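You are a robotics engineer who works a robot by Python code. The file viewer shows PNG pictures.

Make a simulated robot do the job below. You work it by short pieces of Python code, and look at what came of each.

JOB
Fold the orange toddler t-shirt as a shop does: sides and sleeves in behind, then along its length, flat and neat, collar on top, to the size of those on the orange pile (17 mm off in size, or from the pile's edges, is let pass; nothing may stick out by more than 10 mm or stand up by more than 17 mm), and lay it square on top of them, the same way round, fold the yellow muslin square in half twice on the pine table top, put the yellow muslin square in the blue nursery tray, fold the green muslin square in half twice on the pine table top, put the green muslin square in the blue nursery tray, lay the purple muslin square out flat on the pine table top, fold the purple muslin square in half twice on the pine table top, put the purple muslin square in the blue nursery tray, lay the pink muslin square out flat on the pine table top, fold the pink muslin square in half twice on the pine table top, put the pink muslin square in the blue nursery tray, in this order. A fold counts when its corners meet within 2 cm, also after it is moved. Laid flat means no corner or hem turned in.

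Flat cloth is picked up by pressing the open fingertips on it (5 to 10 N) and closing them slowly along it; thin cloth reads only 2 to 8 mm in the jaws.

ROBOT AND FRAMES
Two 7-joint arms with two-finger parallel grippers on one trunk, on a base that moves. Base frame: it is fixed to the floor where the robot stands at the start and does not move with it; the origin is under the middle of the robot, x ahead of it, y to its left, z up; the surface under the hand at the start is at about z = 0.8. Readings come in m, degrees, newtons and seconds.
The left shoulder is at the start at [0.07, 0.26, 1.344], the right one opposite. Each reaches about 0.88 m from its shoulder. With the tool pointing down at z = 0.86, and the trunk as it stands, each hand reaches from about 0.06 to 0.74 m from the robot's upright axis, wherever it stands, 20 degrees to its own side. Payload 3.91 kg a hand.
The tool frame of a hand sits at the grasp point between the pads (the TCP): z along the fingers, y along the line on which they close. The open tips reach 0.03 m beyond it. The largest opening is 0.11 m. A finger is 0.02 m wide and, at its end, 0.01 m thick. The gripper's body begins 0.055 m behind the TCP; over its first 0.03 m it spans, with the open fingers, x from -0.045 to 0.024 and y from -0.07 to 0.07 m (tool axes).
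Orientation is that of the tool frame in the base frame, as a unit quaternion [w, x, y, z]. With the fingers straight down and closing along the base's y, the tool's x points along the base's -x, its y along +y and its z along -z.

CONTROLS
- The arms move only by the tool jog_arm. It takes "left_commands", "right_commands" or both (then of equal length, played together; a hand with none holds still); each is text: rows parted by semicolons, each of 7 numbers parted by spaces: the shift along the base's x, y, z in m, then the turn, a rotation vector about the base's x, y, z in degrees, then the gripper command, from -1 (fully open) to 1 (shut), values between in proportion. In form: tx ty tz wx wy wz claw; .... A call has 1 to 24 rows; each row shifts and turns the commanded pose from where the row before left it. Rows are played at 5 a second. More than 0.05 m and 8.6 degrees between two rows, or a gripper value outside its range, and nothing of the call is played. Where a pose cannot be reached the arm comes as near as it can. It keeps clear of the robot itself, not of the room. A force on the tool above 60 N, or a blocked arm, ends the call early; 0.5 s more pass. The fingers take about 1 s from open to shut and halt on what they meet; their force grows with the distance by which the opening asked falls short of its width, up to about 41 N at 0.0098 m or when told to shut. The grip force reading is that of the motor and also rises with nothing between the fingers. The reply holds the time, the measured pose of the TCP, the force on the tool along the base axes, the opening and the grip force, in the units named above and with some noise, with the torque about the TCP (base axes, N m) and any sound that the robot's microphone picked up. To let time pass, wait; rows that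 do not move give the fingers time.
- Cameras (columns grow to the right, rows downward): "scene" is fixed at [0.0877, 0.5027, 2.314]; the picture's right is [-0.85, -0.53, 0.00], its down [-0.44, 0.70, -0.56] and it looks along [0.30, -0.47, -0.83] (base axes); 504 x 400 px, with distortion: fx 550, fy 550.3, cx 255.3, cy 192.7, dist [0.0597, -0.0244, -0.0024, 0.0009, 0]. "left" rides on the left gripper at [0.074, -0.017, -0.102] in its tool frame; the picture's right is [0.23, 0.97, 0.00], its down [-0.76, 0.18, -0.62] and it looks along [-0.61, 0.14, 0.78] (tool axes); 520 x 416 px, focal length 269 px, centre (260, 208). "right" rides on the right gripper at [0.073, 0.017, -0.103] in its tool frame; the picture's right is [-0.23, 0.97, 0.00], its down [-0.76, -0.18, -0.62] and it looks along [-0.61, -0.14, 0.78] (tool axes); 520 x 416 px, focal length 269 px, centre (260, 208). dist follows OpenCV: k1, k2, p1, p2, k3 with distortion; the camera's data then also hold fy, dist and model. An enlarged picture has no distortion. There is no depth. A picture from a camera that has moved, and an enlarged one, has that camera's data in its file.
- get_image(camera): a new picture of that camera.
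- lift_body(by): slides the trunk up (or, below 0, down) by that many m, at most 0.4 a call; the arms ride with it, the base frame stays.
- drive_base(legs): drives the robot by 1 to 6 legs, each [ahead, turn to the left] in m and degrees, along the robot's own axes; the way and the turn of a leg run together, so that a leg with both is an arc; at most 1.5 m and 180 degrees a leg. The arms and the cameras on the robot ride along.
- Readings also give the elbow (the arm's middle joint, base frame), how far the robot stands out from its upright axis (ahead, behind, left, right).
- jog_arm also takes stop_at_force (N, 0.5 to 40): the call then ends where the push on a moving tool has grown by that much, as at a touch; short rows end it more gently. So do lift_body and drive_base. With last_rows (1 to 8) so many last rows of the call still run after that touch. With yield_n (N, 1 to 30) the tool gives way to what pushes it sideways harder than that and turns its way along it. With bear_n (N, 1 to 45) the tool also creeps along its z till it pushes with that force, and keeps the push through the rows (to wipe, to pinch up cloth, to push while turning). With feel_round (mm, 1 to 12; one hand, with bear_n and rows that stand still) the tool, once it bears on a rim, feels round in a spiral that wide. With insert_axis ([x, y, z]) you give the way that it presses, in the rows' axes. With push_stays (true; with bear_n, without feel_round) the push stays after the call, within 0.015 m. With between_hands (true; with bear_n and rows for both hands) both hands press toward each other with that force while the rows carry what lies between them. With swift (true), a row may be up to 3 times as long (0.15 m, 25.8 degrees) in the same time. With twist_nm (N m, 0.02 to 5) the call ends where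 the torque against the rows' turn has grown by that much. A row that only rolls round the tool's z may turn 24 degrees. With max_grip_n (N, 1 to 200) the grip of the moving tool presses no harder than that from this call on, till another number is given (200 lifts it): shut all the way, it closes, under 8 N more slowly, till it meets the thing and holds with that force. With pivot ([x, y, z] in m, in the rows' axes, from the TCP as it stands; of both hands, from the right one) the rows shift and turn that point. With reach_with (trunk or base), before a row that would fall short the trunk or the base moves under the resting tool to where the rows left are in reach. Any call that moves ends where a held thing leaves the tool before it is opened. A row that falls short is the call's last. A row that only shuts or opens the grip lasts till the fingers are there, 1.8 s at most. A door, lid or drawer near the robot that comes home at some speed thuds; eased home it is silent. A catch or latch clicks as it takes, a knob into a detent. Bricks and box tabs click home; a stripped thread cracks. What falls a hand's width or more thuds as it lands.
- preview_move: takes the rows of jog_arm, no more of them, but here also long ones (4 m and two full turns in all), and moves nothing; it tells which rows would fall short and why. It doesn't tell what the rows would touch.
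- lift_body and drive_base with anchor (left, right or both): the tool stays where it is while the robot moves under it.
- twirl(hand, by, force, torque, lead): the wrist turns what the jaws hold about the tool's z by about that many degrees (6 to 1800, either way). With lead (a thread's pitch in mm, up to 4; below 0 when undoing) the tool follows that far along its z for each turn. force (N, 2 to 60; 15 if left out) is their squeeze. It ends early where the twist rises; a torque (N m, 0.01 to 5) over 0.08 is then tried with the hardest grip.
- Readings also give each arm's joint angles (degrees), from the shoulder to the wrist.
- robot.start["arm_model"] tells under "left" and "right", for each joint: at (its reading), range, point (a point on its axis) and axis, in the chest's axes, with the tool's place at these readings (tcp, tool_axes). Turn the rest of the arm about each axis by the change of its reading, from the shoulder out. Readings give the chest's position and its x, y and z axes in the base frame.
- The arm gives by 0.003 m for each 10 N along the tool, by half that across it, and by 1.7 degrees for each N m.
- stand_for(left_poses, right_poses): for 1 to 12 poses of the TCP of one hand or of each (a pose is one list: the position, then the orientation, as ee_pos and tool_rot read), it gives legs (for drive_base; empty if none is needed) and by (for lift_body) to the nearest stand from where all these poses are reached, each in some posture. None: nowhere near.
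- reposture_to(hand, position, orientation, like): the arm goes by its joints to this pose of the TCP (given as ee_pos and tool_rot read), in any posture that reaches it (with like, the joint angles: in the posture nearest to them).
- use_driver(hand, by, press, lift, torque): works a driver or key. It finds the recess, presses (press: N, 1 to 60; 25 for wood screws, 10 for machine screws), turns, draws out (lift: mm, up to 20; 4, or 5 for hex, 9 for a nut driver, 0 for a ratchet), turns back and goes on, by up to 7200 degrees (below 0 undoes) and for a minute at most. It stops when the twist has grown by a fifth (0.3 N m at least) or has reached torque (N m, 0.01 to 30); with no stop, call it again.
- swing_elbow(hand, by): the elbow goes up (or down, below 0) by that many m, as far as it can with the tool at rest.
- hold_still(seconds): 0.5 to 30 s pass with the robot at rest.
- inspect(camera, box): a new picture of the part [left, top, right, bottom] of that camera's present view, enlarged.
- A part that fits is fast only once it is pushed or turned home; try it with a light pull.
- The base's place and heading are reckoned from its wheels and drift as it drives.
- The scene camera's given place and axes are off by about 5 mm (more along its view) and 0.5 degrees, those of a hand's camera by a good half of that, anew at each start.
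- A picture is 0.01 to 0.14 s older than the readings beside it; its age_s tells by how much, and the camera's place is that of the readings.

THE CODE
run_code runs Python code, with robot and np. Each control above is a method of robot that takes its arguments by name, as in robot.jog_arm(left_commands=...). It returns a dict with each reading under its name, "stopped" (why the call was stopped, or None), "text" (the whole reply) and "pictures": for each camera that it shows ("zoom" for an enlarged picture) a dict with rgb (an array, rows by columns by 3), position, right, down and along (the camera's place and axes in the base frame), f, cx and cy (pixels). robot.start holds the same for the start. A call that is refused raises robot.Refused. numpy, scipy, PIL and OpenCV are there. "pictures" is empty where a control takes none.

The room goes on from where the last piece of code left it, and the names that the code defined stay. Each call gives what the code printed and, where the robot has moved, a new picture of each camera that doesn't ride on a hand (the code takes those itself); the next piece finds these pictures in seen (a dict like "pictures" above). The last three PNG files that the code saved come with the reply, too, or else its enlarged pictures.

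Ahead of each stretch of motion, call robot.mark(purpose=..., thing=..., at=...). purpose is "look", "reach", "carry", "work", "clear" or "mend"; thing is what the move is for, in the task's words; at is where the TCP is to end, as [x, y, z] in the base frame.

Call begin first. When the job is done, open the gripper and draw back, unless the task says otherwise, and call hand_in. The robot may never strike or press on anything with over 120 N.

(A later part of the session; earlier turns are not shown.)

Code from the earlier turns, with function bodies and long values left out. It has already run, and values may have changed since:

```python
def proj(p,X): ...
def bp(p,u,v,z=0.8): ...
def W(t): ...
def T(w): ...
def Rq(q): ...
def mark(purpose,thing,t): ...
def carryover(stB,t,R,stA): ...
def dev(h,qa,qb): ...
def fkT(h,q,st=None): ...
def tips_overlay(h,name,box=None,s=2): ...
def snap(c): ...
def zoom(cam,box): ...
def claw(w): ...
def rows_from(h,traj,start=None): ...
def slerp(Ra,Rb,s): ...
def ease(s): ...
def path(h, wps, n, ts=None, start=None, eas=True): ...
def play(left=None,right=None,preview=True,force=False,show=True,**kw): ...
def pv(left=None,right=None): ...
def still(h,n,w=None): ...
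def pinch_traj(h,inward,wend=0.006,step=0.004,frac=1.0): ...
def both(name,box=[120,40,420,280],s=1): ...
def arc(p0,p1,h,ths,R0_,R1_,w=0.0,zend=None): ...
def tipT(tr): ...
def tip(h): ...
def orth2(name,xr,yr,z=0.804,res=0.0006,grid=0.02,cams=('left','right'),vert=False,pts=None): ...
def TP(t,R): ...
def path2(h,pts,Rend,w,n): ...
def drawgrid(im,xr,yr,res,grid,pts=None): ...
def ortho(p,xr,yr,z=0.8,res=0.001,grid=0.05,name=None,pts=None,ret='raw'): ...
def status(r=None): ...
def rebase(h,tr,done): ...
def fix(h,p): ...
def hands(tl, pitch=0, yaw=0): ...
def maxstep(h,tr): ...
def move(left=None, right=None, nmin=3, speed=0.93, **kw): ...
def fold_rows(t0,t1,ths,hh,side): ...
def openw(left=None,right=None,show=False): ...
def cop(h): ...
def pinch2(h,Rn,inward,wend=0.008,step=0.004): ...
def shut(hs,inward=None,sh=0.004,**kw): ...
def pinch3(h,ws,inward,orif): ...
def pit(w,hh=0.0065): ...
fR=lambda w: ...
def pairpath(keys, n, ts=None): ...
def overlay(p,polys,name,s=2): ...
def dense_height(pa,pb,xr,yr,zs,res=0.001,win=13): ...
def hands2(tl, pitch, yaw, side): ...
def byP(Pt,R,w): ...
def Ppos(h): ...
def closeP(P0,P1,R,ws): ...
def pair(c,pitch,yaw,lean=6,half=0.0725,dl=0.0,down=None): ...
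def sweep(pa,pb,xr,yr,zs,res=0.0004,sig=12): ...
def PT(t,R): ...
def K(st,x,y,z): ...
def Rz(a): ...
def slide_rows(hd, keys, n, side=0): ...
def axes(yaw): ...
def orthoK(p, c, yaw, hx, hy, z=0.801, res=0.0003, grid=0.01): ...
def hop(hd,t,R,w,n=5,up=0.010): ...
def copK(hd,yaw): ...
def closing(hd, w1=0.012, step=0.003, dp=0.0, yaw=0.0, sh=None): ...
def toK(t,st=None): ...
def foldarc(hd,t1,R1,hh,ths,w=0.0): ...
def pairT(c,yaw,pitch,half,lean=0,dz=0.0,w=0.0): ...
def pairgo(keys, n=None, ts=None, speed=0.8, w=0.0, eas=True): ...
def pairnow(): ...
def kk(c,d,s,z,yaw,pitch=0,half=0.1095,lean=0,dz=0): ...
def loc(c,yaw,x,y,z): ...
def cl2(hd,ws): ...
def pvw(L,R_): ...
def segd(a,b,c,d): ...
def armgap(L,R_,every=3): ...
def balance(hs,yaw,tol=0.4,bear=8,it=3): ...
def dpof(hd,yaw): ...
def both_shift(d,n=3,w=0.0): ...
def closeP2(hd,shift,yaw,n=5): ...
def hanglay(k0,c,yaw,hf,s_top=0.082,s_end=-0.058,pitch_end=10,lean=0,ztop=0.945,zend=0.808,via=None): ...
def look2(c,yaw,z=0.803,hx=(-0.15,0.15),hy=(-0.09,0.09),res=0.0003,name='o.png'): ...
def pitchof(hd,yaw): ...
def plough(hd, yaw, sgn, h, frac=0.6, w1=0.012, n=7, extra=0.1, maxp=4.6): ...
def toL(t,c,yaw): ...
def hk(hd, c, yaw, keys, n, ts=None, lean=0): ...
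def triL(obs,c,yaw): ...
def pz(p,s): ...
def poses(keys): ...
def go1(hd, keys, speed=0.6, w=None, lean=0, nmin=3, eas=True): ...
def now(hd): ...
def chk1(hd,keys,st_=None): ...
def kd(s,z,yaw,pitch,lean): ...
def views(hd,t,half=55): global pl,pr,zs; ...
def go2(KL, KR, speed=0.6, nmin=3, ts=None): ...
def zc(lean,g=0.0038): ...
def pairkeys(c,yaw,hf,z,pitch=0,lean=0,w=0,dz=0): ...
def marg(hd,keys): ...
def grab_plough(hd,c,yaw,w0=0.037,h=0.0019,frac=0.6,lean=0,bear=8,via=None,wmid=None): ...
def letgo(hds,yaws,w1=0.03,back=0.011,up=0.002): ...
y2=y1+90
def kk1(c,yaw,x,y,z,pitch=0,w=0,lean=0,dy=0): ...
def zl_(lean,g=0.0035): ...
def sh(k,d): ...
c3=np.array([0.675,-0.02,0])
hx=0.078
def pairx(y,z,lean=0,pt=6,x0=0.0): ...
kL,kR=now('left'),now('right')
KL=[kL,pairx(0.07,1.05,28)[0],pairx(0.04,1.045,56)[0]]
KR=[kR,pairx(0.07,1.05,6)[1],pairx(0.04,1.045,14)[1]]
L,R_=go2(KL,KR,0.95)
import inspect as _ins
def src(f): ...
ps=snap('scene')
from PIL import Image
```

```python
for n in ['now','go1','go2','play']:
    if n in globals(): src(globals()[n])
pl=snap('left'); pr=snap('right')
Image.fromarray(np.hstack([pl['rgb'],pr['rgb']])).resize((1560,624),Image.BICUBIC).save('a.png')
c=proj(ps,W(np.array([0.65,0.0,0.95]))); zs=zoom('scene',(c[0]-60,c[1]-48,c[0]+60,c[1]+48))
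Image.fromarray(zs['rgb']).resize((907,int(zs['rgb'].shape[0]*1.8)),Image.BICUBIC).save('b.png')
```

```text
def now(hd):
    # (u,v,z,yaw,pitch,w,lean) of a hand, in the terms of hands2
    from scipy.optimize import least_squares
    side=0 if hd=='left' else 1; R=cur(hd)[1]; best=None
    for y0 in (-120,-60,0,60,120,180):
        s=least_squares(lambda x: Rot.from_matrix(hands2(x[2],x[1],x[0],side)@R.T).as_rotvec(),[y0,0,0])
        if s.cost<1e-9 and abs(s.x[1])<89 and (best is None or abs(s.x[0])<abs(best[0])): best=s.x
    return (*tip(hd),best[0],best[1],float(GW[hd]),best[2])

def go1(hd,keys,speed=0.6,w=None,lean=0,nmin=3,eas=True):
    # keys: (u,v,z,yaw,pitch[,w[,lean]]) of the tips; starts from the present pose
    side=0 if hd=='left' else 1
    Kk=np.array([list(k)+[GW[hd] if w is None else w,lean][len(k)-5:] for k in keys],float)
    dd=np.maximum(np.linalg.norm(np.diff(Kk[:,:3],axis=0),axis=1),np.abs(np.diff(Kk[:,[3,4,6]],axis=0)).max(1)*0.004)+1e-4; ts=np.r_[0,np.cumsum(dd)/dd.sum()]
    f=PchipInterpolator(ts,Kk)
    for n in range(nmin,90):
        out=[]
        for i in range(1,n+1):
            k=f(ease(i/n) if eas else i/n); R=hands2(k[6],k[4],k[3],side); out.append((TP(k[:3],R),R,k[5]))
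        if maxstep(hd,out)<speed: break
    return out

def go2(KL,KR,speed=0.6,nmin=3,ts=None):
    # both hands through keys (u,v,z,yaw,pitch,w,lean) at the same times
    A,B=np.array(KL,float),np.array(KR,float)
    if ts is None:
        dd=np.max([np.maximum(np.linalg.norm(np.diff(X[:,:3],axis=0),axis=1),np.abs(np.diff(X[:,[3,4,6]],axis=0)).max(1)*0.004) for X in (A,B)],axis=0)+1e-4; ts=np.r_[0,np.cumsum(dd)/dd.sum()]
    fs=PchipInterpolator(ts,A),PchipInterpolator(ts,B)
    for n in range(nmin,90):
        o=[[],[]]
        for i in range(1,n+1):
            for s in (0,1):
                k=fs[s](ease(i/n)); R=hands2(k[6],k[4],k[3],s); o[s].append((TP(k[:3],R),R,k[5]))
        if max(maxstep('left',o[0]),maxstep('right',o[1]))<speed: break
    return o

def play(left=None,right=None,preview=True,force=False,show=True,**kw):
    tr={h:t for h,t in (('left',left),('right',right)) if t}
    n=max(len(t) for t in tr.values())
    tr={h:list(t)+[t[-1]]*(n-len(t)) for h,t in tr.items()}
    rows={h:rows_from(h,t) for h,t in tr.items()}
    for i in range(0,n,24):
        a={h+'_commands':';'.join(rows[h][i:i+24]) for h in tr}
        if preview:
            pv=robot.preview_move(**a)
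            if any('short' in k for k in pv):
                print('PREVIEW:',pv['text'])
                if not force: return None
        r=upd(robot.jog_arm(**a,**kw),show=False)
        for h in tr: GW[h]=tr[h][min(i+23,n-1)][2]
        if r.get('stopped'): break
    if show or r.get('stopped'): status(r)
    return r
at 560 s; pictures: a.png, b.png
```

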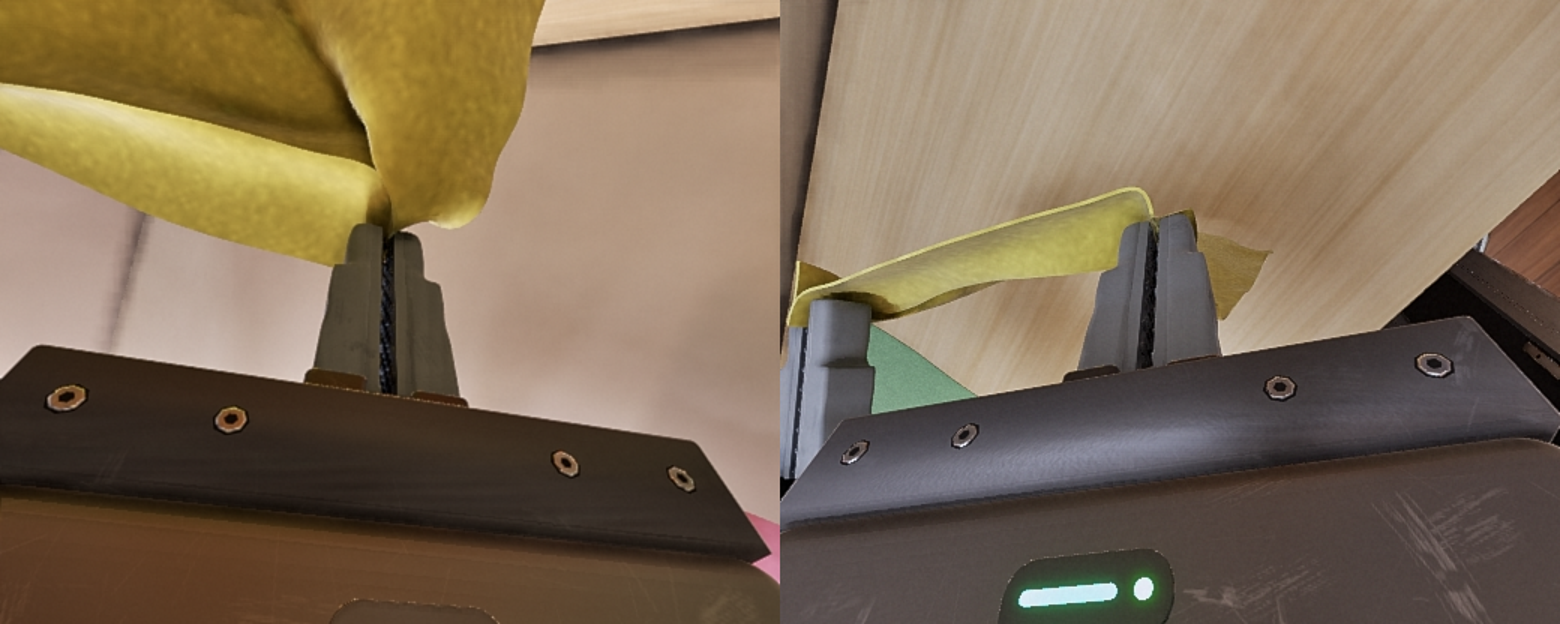

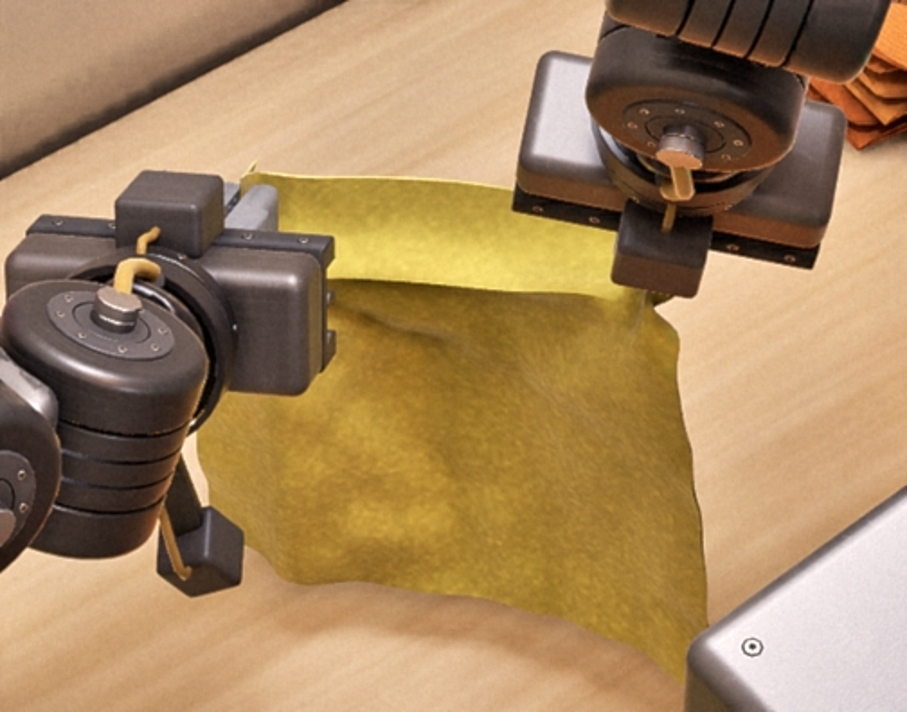

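```python
for x0 in (0.0,-0.015):
  for ln in (0,8,14):
    prof=[(0.16,1.04),(0.12,1.0),(0.05,0.94),(-0.02,0.87),(-0.06,0.825),(-0.075,0.806),(-0.09,0.806)]
    P=[pairx(y,z,ln,6,x0) for y,z in prof]
    print(x0,ln,'L',marg('left',[p[0] for p in P])[0],'R',marg('right',[p[1] for p in P])[0])
```

```text
0.0 0 L [17, 17, 16, 14, 8, 1, -9] R [12, 17, 19, 18, 18, 18, 19]
0.0 8 L [18, 19, 18, 18, 17, 15, 10] R [5, 9, 16, 15, 15, 16, 16]
0.0 14 L [14, 20, 20, 20, 20, 21, 19] R [0, 4, 12, 13, 13, 13, 13]
-0.015 0 L [18, 17, 16, 14, 9, 2, 0] R [12, 14, 18, 18, 18, 18, 19]
-0.015 8 L [16, 19, 18, 18, 17, 15, 11] R [5, 9, 16, 15, 15, 15, 16]
-0.015 14 L [12, 20, 20, 20, 20, 20, 18] R [0, 3, 12, 13, 13, 13, 13]
at 560 s; pictures: none, as the robot has not moved
```

```python
def px2(y,z,lL,lR,pt=6,x0=0.0,h=None,w=0):
    h=hx if h is None else h
    return kk1(c3,y2,x0+h,y,z,-pt,w,lL),kk1(c3,y2,x0-h,y,z,pt,w,lR)
P=[px2(0.12,1.048,20,-4),px2(0.175,1.045,6,0),px2(0.165,1.025,4,0)]
KL=[now('left')]+[p[0] for p in P]; KR=[now('right')]+[p[1] for p in P]
print(marg('left',KL),marg('right',KR))
L,R_=go2(KL,KR,speed=0.55); print(len(L)); print(pvw(L,R_))
mark('mend','yellow muslin square',np.array(KL[-1][:3])+[0,0,0.03])
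r=play(L,R_)
views('right',(0.58,0.08,0.92),60)
```

```text
([14, 17, 16, 18], [108, 136, 138, 136]) ([17, 15, 10, 11], [87, 92, 97, 95])
17
every row is in reach
t=564.7 stance [ 0.193 -0.035  4.706  1.27 ]
  l p [0.611 0.154 1.054] z [-0.02 -0.13 -0.99] x [-0.72  0.68 -0.07] w 0.0023 g 41.0 F [ 0.4 -0.  -0.5] q [ 110   28 -109  124  -65   11  137] elb [0.56 0.41 1.38]
  r p [0.5   0.036 1.054] z [ 0.07  0.07 -0.99] x [ 0.72 -0.7   0.  ] w 0.0023 g 41.4 F [ 0.1  0.3 -0.2] q [ 114  -12 -101  125  -64    5   96] elb [ 0.61 -0.16  1.42]
at 565 s; pictures: scene, a.png, b.png
```

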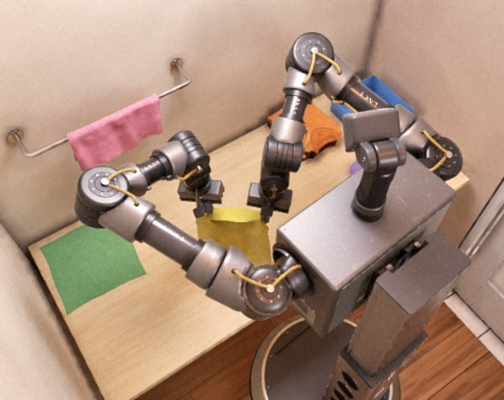

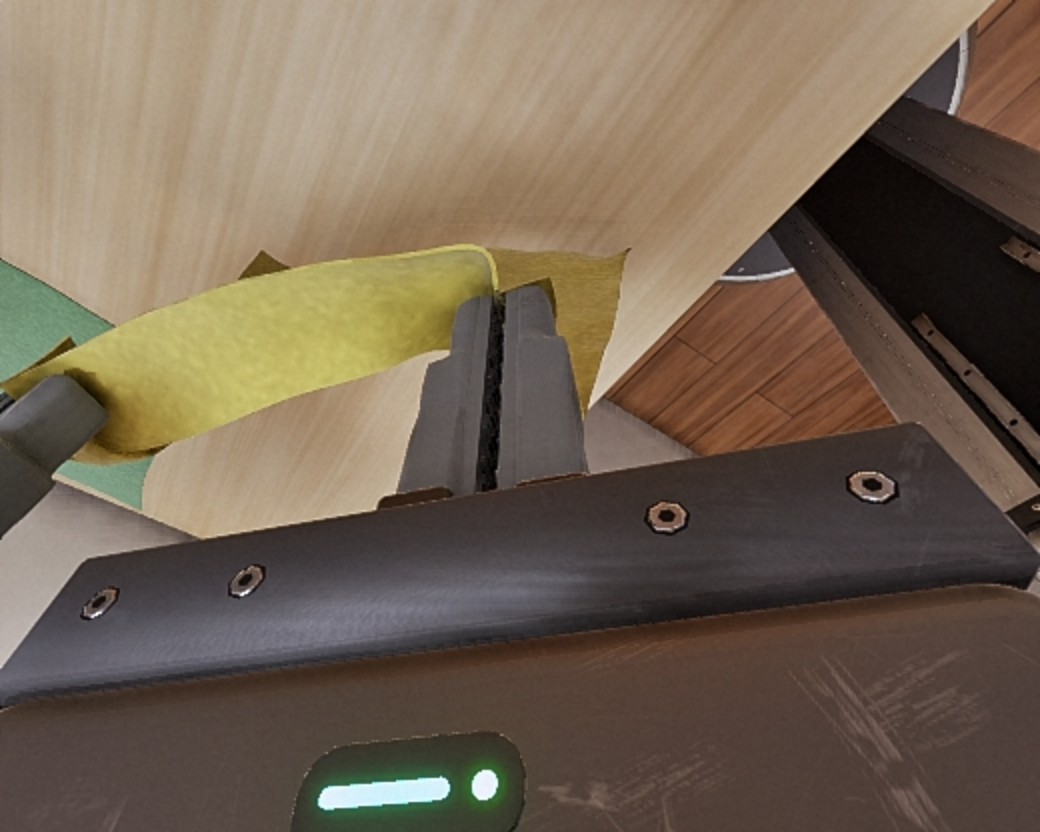

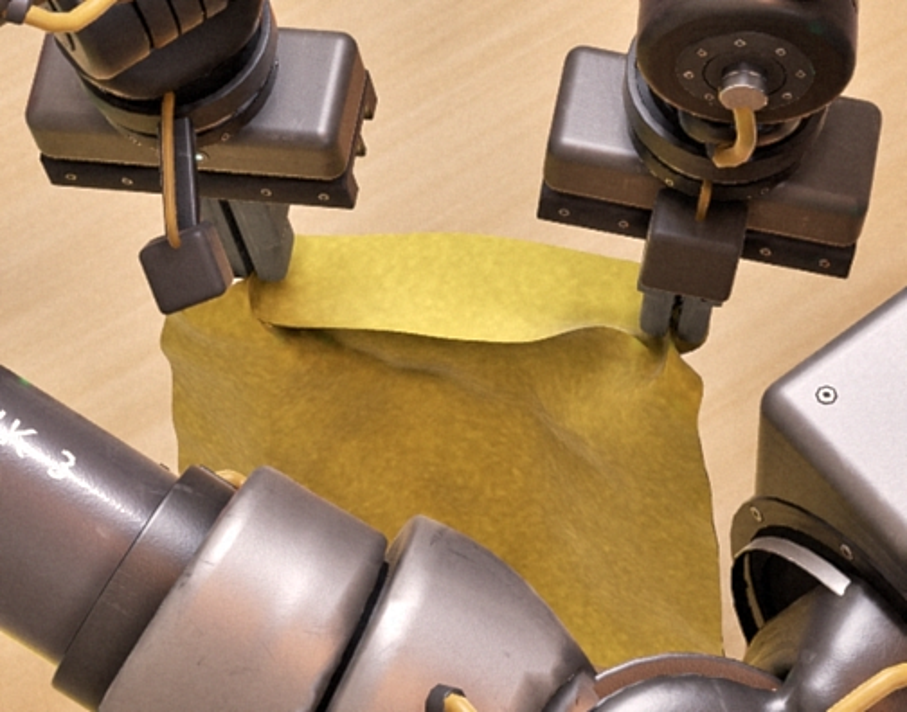

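```python
pl=snap('left'); Image.fromarray(pl['rgb']).resize((1040,832),Image.BICUBIC).save('a.png')
```

```text
at 565 s; pictures: a.png
```

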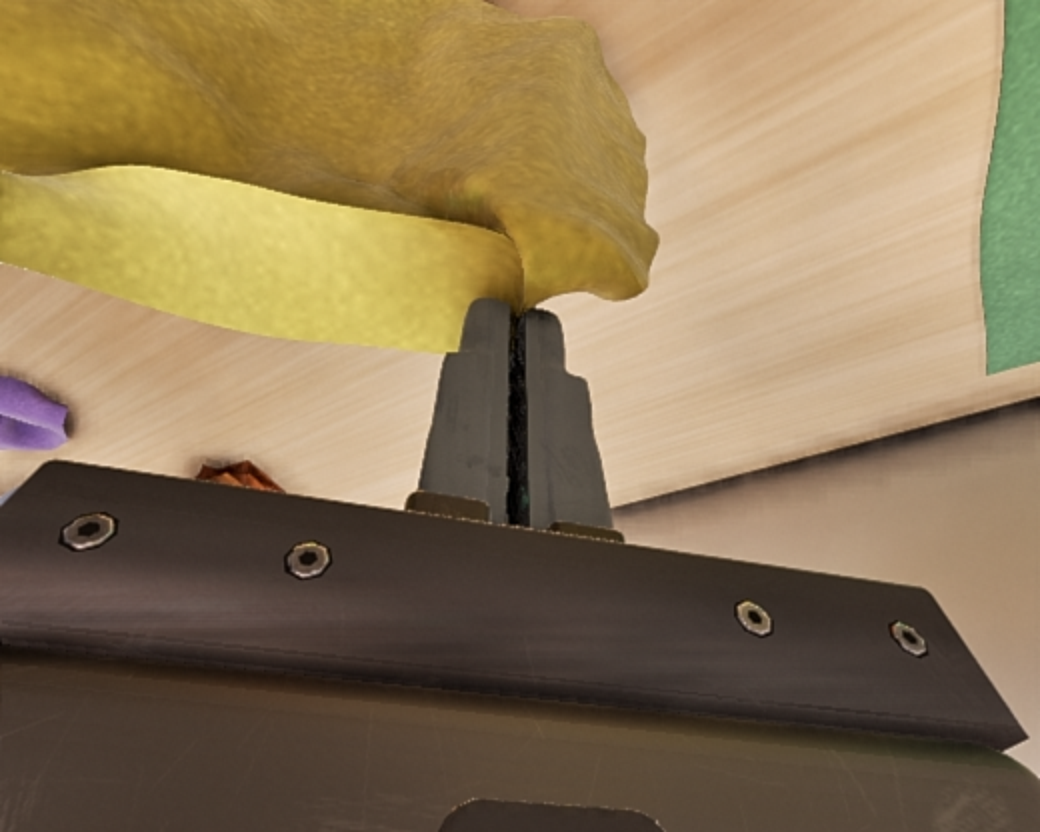

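```python
for px in [(628,248),(263,250),(500,250)]:
    for z in (0.80,0.815,0.83):
        print(px,z,toL(T(bp(pr,*pz(px,2),z)),c3,y2))
for px in [(490,3),(580,20)]:
    for z in (0.80,0.82,0.85):
        print('L',px,z,toL(T(bp(pl,*pz(px,2),z)),c3,y2))
im=Image.fromarray(pr['rgb']).crop((90,90,340,200)).resize((1500,660),Image.BICUBIC); im.save('a.png')
```

```text
(628, 248) 0.8 [-0.114  0.242  0.8  ]
(628, 248) 0.815 [-0.114  0.236  0.815]
(628, 248) 0.83 [-0.114  0.23   0.83 ]
(263, 250) 0.8 [0.14  0.195 0.8  ]
(263, 250) 0.815 [0.129 0.19  0.815]
(263, 250) 0.83 [0.119 0.186 0.83 ]
(500, 250) 0.8 [-0.029  0.227  0.8  ]
(500, 250) 0.815 [-0.032  0.222  0.815]
(500, 250) 0.83 [-0.036  0.216  0.83 ]
L (490, 3) 0.8 [0.026 0.214 0.8  ]
L (490, 3) 0.82 [0.029 0.216 0.82 ]
L (490, 3) 0.85 [0.033 0.219 0.85 ]
L (580, 20) 0.8 [0.073 0.219 0.8  ]
L (580, 20) 0.82 [0.073 0.221 0.82 ]
L (580, 20) 0.85 [0.074 0.223 0.85 ]
at 565 s; pictures: a.png
```

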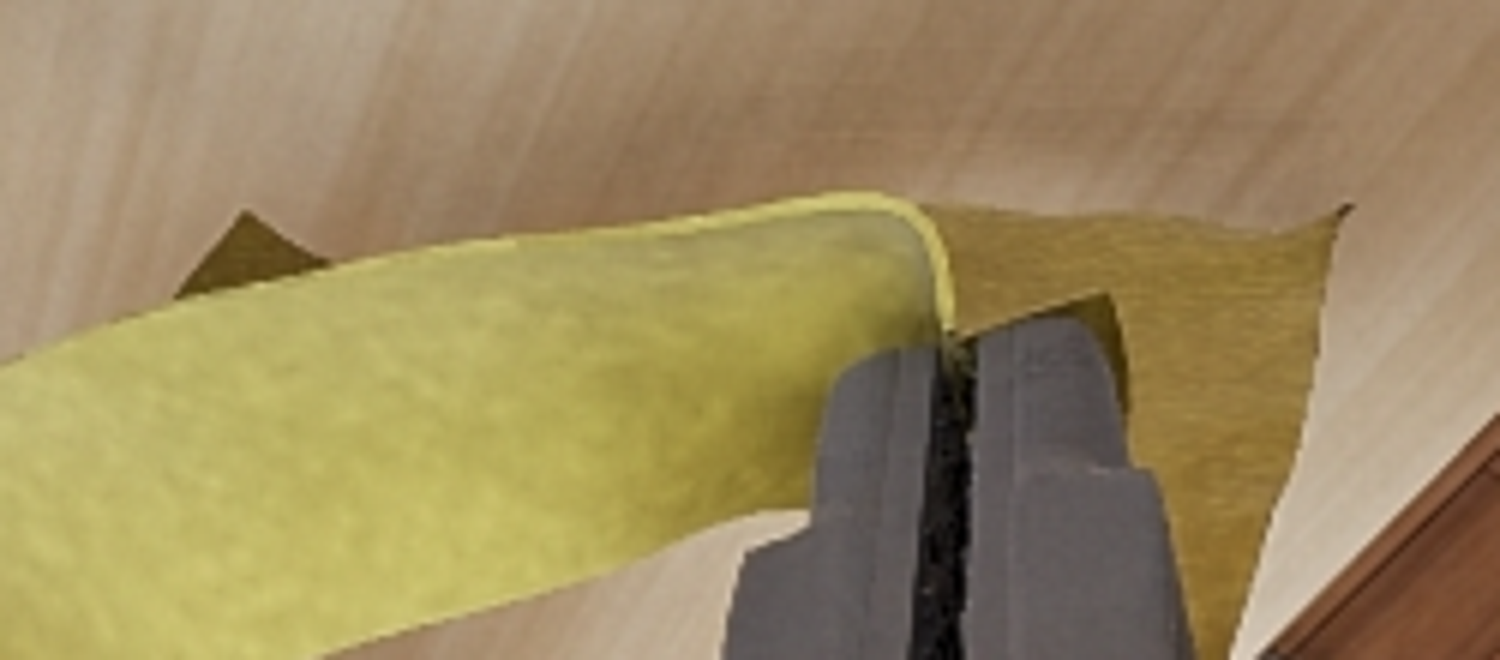

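```python
P=[px2(0.115,1.005,4,0),px2(0.07,0.972,4,0),px2(0.035,0.935,4,0)]
KL=[now('left')]+[p[0] for p in P]; KR=[now('right')]+[p[1] for p in P]
L,R_=go2(KL,KR,speed=0.4); print(len(L))
mark('mend','yellow muslin square',np.array(KL[-1][:3])+[0,0,0.03])
r=play(L,R_)
views('right',(0.6,0.06,0.84),60)
pl=snap('left'); Image.fromarray(pl['rgb']).resize((1040,832),Image.BICUBIC).save('c.png')
```

```text
11
t=568.2 stance [ 0.193 -0.035  4.706  1.271]
  l p [0.704 0.064 0.965] z [-0.02 -0.12 -0.99] x [-0.72  0.69 -0.07] w 0.0023 g 41.3 F [ 0.4 -0.1 -0.4] q [  99   10 -114   93  -61   10  126] elb [0.61 0.3  1.32]
  r p [ 0.593 -0.054  0.965] z [ 0.08  0.08 -0.99] x [ 0.72 -0.69  0.  ] w 0.0023 g 40.9 F [-0.   0.5 -0.3] q [ 102    5 -116  122  -61   -8   72] elb [ 0.66 -0.26  1.34]
at 568 s; pictures: scene, a.png, b.png, c.png
```

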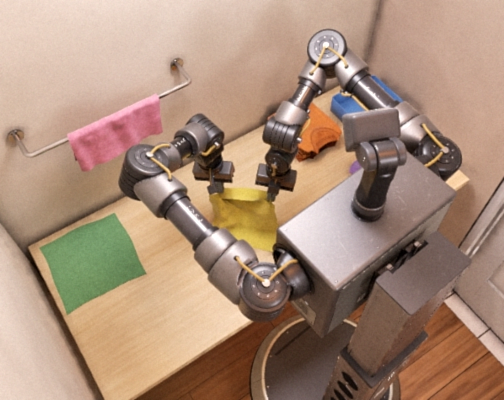

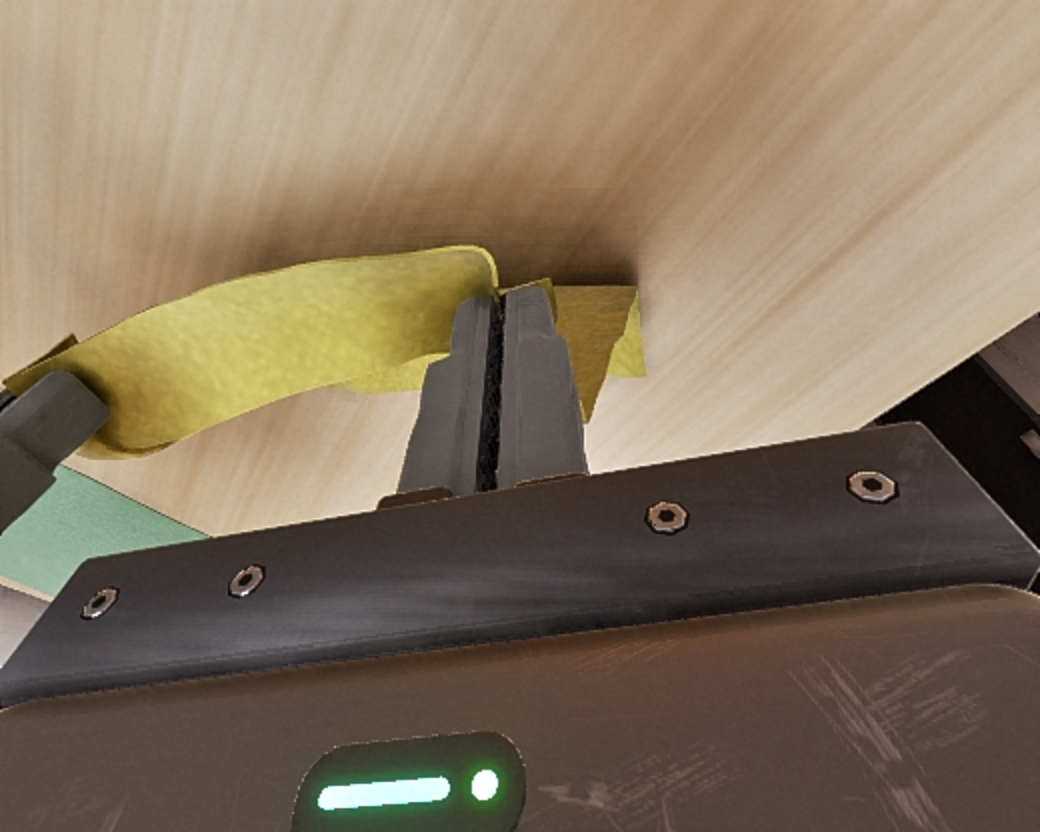

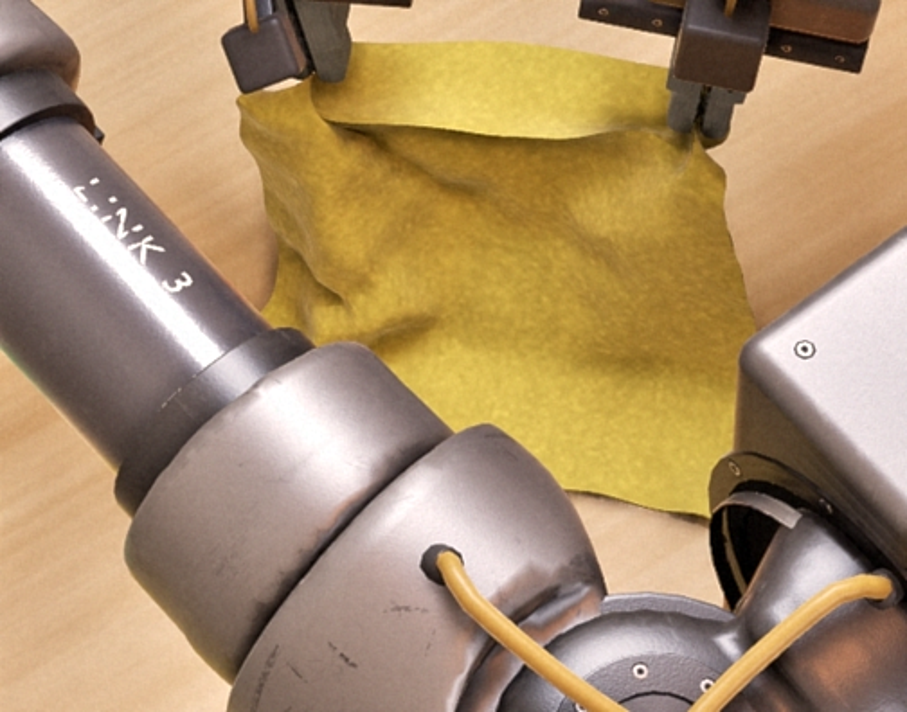

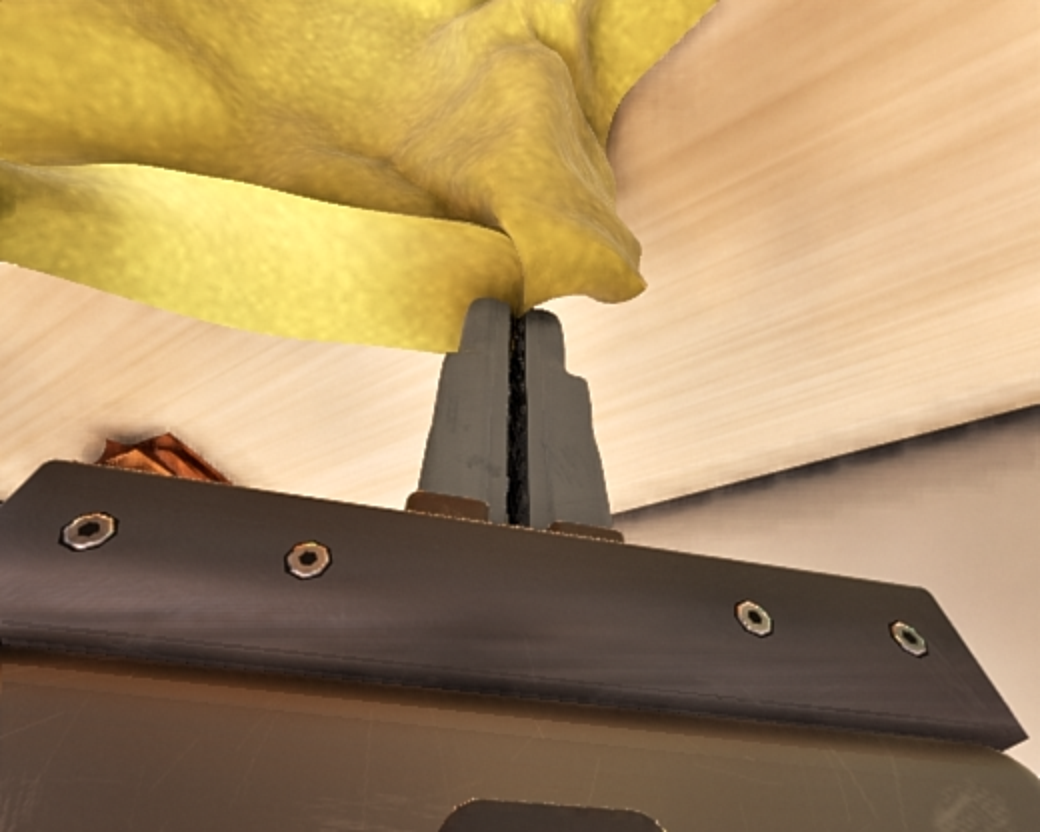

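```python
P=[px2(0.0,0.895,4,0),px2(-0.035,0.852,5,0),px2(-0.06,0.825,6,0),px2(-0.072,0.812,7,0)]
KL=[now('left')]+[p[0] for p in P]; KR=[now('right')]+[p[1] for p in P]
print(marg('left',KL))
L,R_=go2(KL,KR,speed=0.4); print(len(L))
mark('mend','yellow muslin square',np.array(KL[-1][:3])+[0,0,0.03])
r=play(L,R_)
views('right',(0.65,0.0,0.80),60)
pl=snap('left'); Image.fromarray(pl['rgb']).resize((1040,832),Image.BICUBIC).save('c.png')
```

```text
([17, 16, 16, 16, 15], [123, 116, 106, 97, 92])
11
t=571.0 stance [ 0.193 -0.035  4.706  1.269]
  l p [ 0.781 -0.009  0.842] z [ 0.01 -0.16 -0.99] x [-0.72  0.68 -0.12] w 0.0023 g 41.0 F [ 0.6 -0.1 -0.3] q [  83   -9 -123   52  -51   17  110] elb [0.61 0.17 1.21]
  r p [ 0.671 -0.129  0.842] z [ 0.08  0.08 -0.99] x [ 0.72 -0.7   0.  ] w 0.0023 g 41.5 F [ 0.   0.2 -0.3] q [  89   16 -126  104  -50  -14   43] elb [ 0.66 -0.34  1.25]
at 571 s; pictures: scene, a.png, b.png, c.png
```

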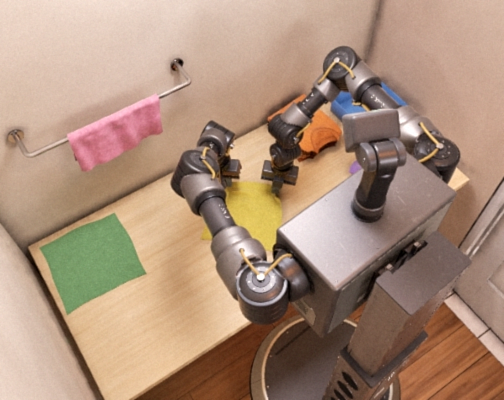

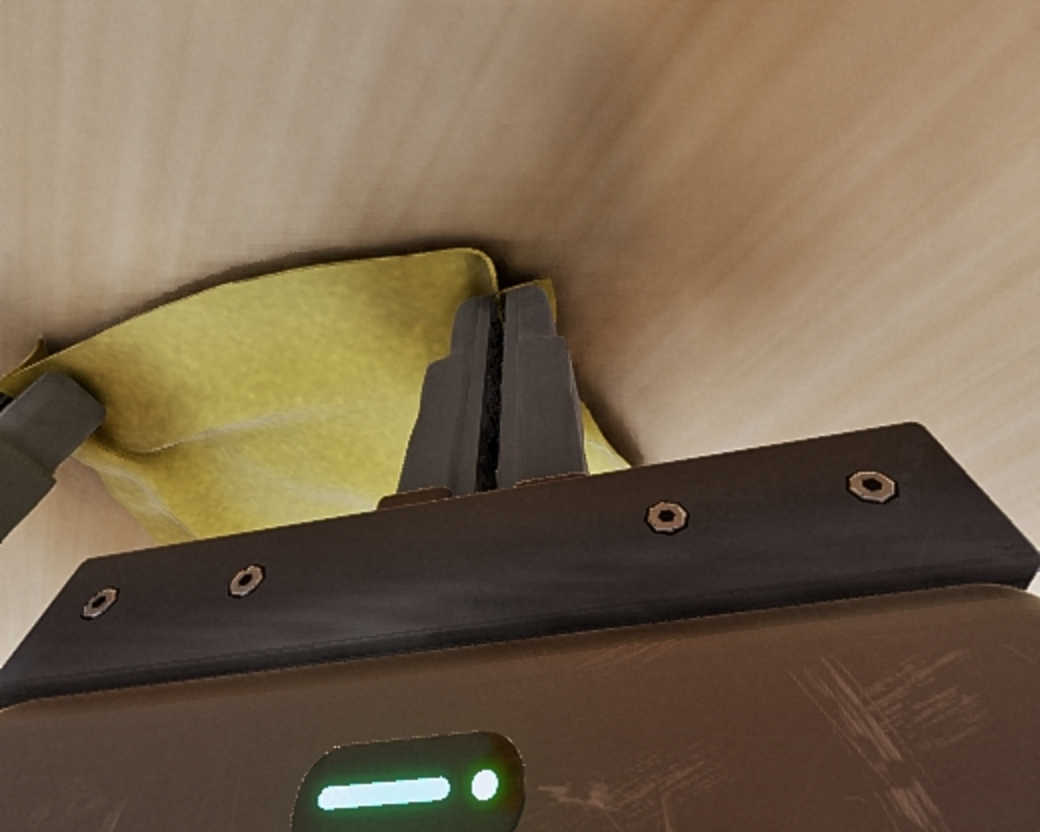

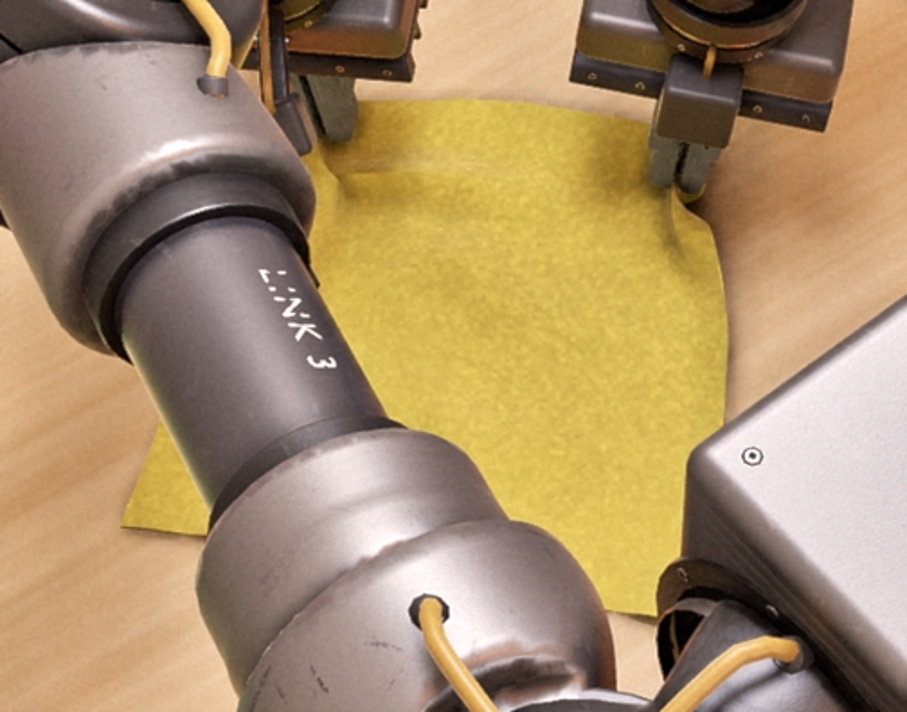

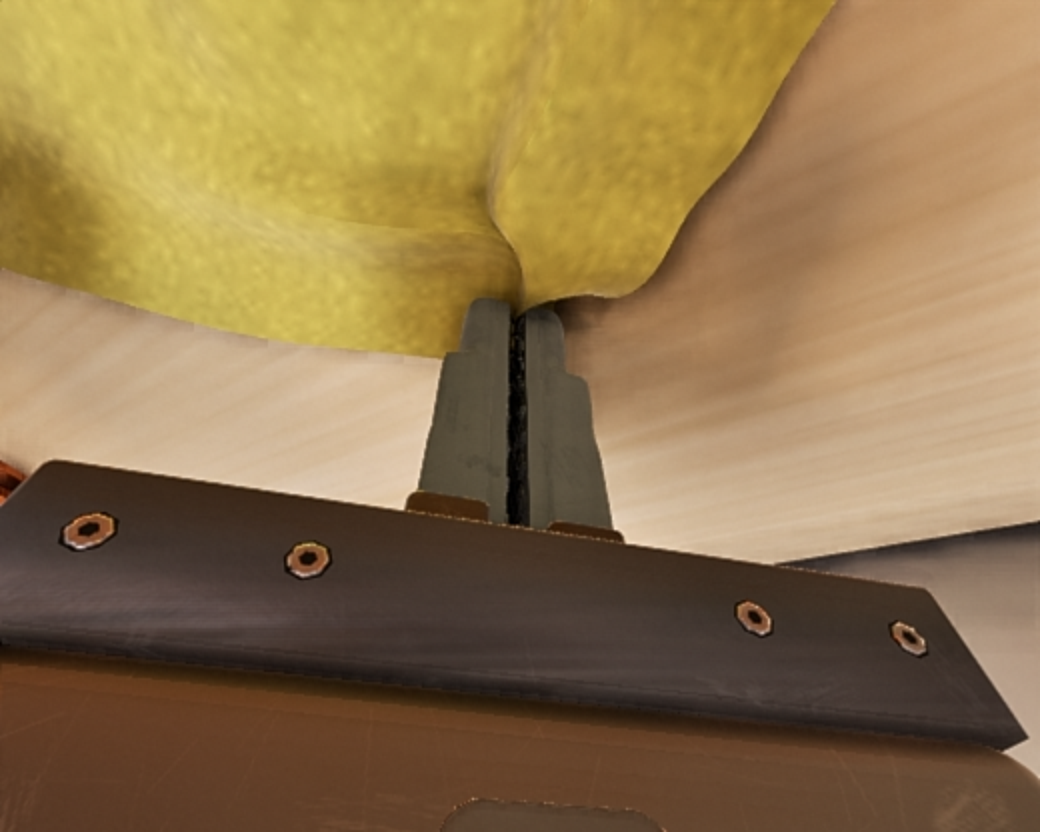

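```python
P=[px2(-0.070,0.806,5,0,5,0,0.080),px2(-0.069,0.8035,3,0,4,0,0.081)]
KL=[now('left')]+[p[0] for p in P]; KR=[now('right')]+[p[1] for p in P]
print(marg('left',KL))
L,R_=go2(KL,KR,speed=0.4,nmin=2)
ws=[0.008,0.014,0.02,0.027,0.034,0.041,0.048]; pts=[3,2,1,0.3,0,0,0]
P2=[px2(-0.069,0.8035,3,0,p,0,0.081+(w-0.003)/2,w) for w,p in zip(ws,pts)]
print(marg('left',[p[0] for p in P2]))
def k2t(k,side):
    R=hands2(k[6],k[4],k[3],side); return (TP(k[:3],R),R,k[5])
print(pvw(L+[k2t(p[0],0) for p in P2],R_+[k2t(p[1],1) for p in P2]))
```

```text
([15, 12, 9], [91, 90, 90])
([9, 9, 9, 9, 9, 9, 8], [89, 89, 88, 88, 87, 87, 86])
every row is in reach
at 571 s; pictures: scene
```

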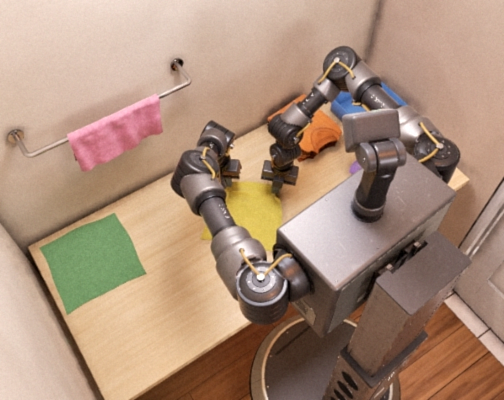

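```python
mark('mend','yellow muslin square',np.array(P2[-1][0][:3])+[0,0,0.03])
r=play(L,R_,show=False)
print(T(r['left_ft_force']).round(1),T(r['right_ft_force']).round(1))
r=play([k2t(p[0],0) for p in P2],[k2t(p[1],1) for p in P2],bear_n=4)
print(np.round(now('left'),4),np.round(now('right'),4))
views('right',(0.68,-0.02,0.80),60)
pl=snap('left'); Image.fromarray(pl['rgb']).resize((1040,832),Image.BICUBIC).save('c.png')
```

```text
[-0.  -0.4 -0.3] [ 0.3  0.6 -0.2]
t=574.1 stance [ 0.193 -0.035  4.706  1.269]
  l p [0.796 0.009 0.833] z [ 0.04 -0.04 -1.  ] x [-0.72  0.69 -0.05] w 0.0481 g 0.2 F [ 0.4 -0.1 -0.4] q [  82  -14 -129   43  -55   20  108] elb [0.6  0.14 1.2 ]
  r p [ 0.653 -0.143  0.834] z [ 0.  0. -1.] x [ 0.72 -0.69  0.  ] w 0.0481 g 0.1 F [ 0.1  0.5 -0.2] q [  88   15 -127  104  -54  -10   45] elb [ 0.66 -0.33  1.24]
[ 0.797  0.007  0.803 46.104 -0.272  0.048  3.086] [ 0.653 -0.143  0.804 46.175  0.     0.048  0.   ]
at 574 s; pictures: scene, a.png, b.png, c.png
```

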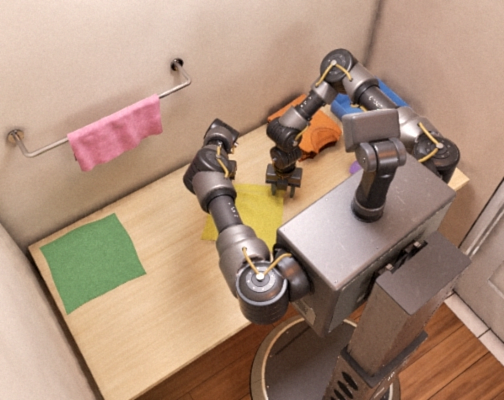

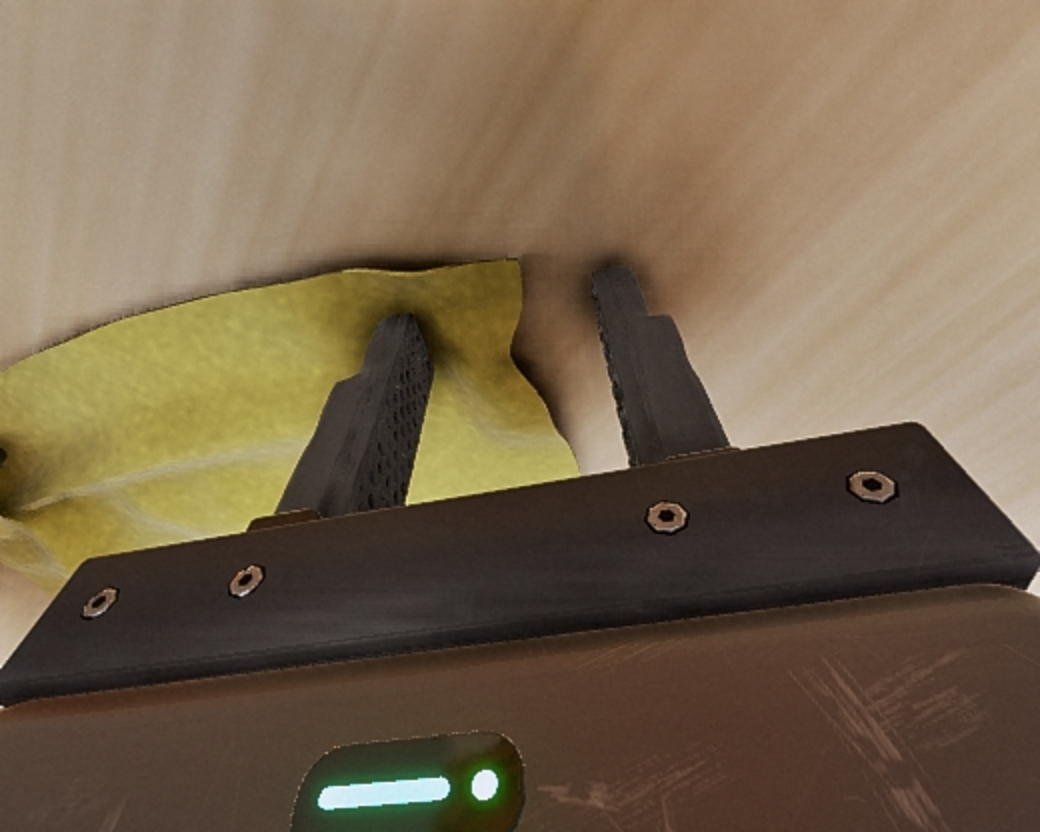

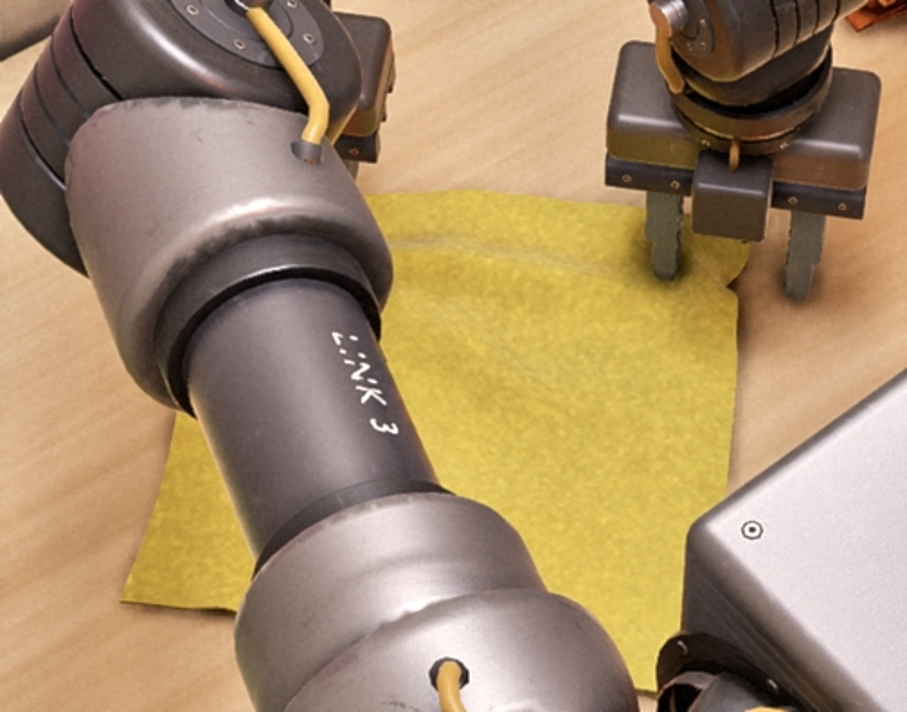

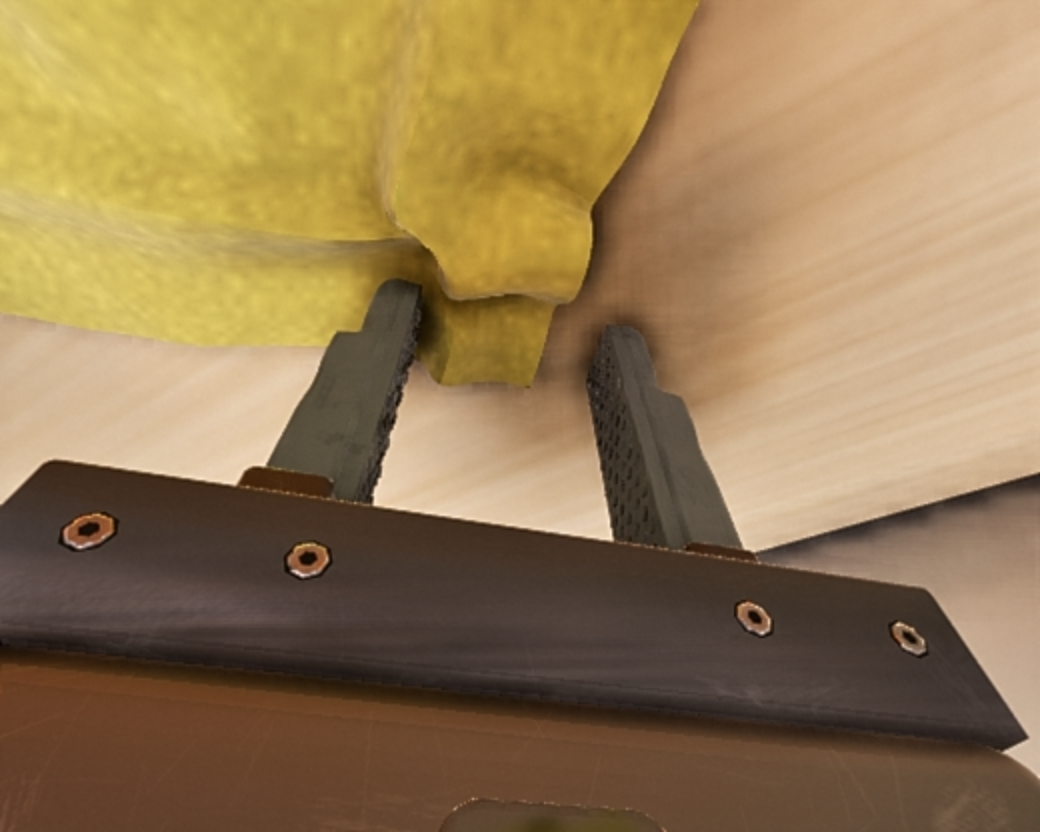

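```python
for nm,px,z in [('corner',(530,388),0.801),('fold',(440,384),0.801),('crest out',(572,303),0.815),('crest in',(450,298),0.815),('base out',(592,210),0.802),('edge',(660,110),0.801),('edge2',(697,5),0.801),('lead',(200,343),0.801),('lead2',(5,315),0.801),('flapside',(555,305),0.801)]:
    print(nm,toL(T(bp(pl,*pz(px,2),z)),c3,y2))
for nm,px,z in [('corner',(520,258),0.801),('e',(512,350),0.801),('e2',(580,470),0.801),('lead',(340,270),0.801)]:
    print('R',nm,toL(T(bp(pr,*pz(px,2),z)),c3,y2))
for nm,px in [('BL',(122,600)),('b',(235,610)),('br',(650,690)),('re',(730,480)),('re2',(738,295))]:
    print('S',nm,toL(T(bp(zs,*pz(px,1.8),0.801))+[0.003,0.004,0],c3,y2))
```

```text
corner [ 0.115 -0.084  0.801]
fold [ 0.088 -0.089  0.801]
crest out [ 0.116 -0.046  0.815]
crest in [ 0.087 -0.051  0.815]
base out [ 0.116 -0.028  0.802]
edge [ 0.123 -0.006  0.801]
edge2 [0.123 0.012 0.801]
lead [ 0.02  -0.09   0.801]
lead2 [-0.031 -0.093  0.801]
flapside [ 0.114 -0.055  0.801]
R corner [-0.11  -0.087  0.801]
R e [-0.102 -0.06   0.801]
R e2 [-0.114 -0.008  0.801]
R lead [-0.064 -0.094  0.801]
S BL [0.128 0.139 0.801]
S b [0.08  0.136 0.801]
S br [-0.099  0.143  0.801]
S re [-0.117  0.037  0.801]
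S re2 [-0.106 -0.058  0.801]
at 574 s; pictures: none, as the robot has not moved
```

```python
cY=loc(c3,46,0.003,0.022,0.8); print(cY)
cr=loc(c3,46,0.003,-0.052,0.8)
for hf in (0.09,):
    kl,kr=pairkeys(cr,-44,hf,0.803,0,0,0.035); print('stroke',marg('left',[kl]),marg('right',[kr]))
prof=[(0,0.803,0),(0.02,0.90,10),(0.088,0.945,30),(0.064,0.908,30),(0.03,0.887,30),(-0.008,0.853,32),(-0.035,0.824,35),(-0.05,0.808,35)]
for yaw in (46,-44):
  for hf,ln in ((0.1,0),(0.045,12)):
    a,b=axes(yaw)
    P=[pairkeys(cY+a*s,yaw,hf,z,p,ln) for s,z,p in prof]
    print(yaw,hf,'L',marg('left',[p[0] for p in P]),'R',marg('right',[p[1] for p in P]))
```

```text
[ 0.661 -0.003  0.8  ]
stroke ([9], [3]) ([14], [131])
46 0.1 L ([14, 13, 7, 4, 0, -9, -9, -9], [136, 154, 163, 167, 172, 172, 172, 172]) R ([16, 19, 26, 26, 27, 31, 33, 33], [27, 37, 29, 25, 24, 16, 2, -3])
46 0.045 L ([17, 14, 8, 6, 3, -9, -9, -9], [127, 149, 159, 163, 168, 172, 172, 172]) R ([19, 22, 29, 30, 30, 33, 33, 33], [26, 35, 26, 22, 20, 13, 1, -3])
-44 0.1 L ([15, 19, 27, 28, 28, 32, 38, 38], [18, 28, 20, 16, 15, 7, -4, -9]) R ([13, 8, 0, -9, -9, -9, -9, -9], [145, 163, 172, 172, 172, 172, 172, 172])
-44 0.045 L ([18, 22, 30, 30, 30, 33, 37, 38], [18, 27, 19, 15, 13, 6, -3, -8]) R ([15, 12, 2, 0, -9, -9, -9, -9], [137, 159, 169, 172, 172, 172, 172, 172])
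at 574 s; pictures: none, as the robot has not moved
```

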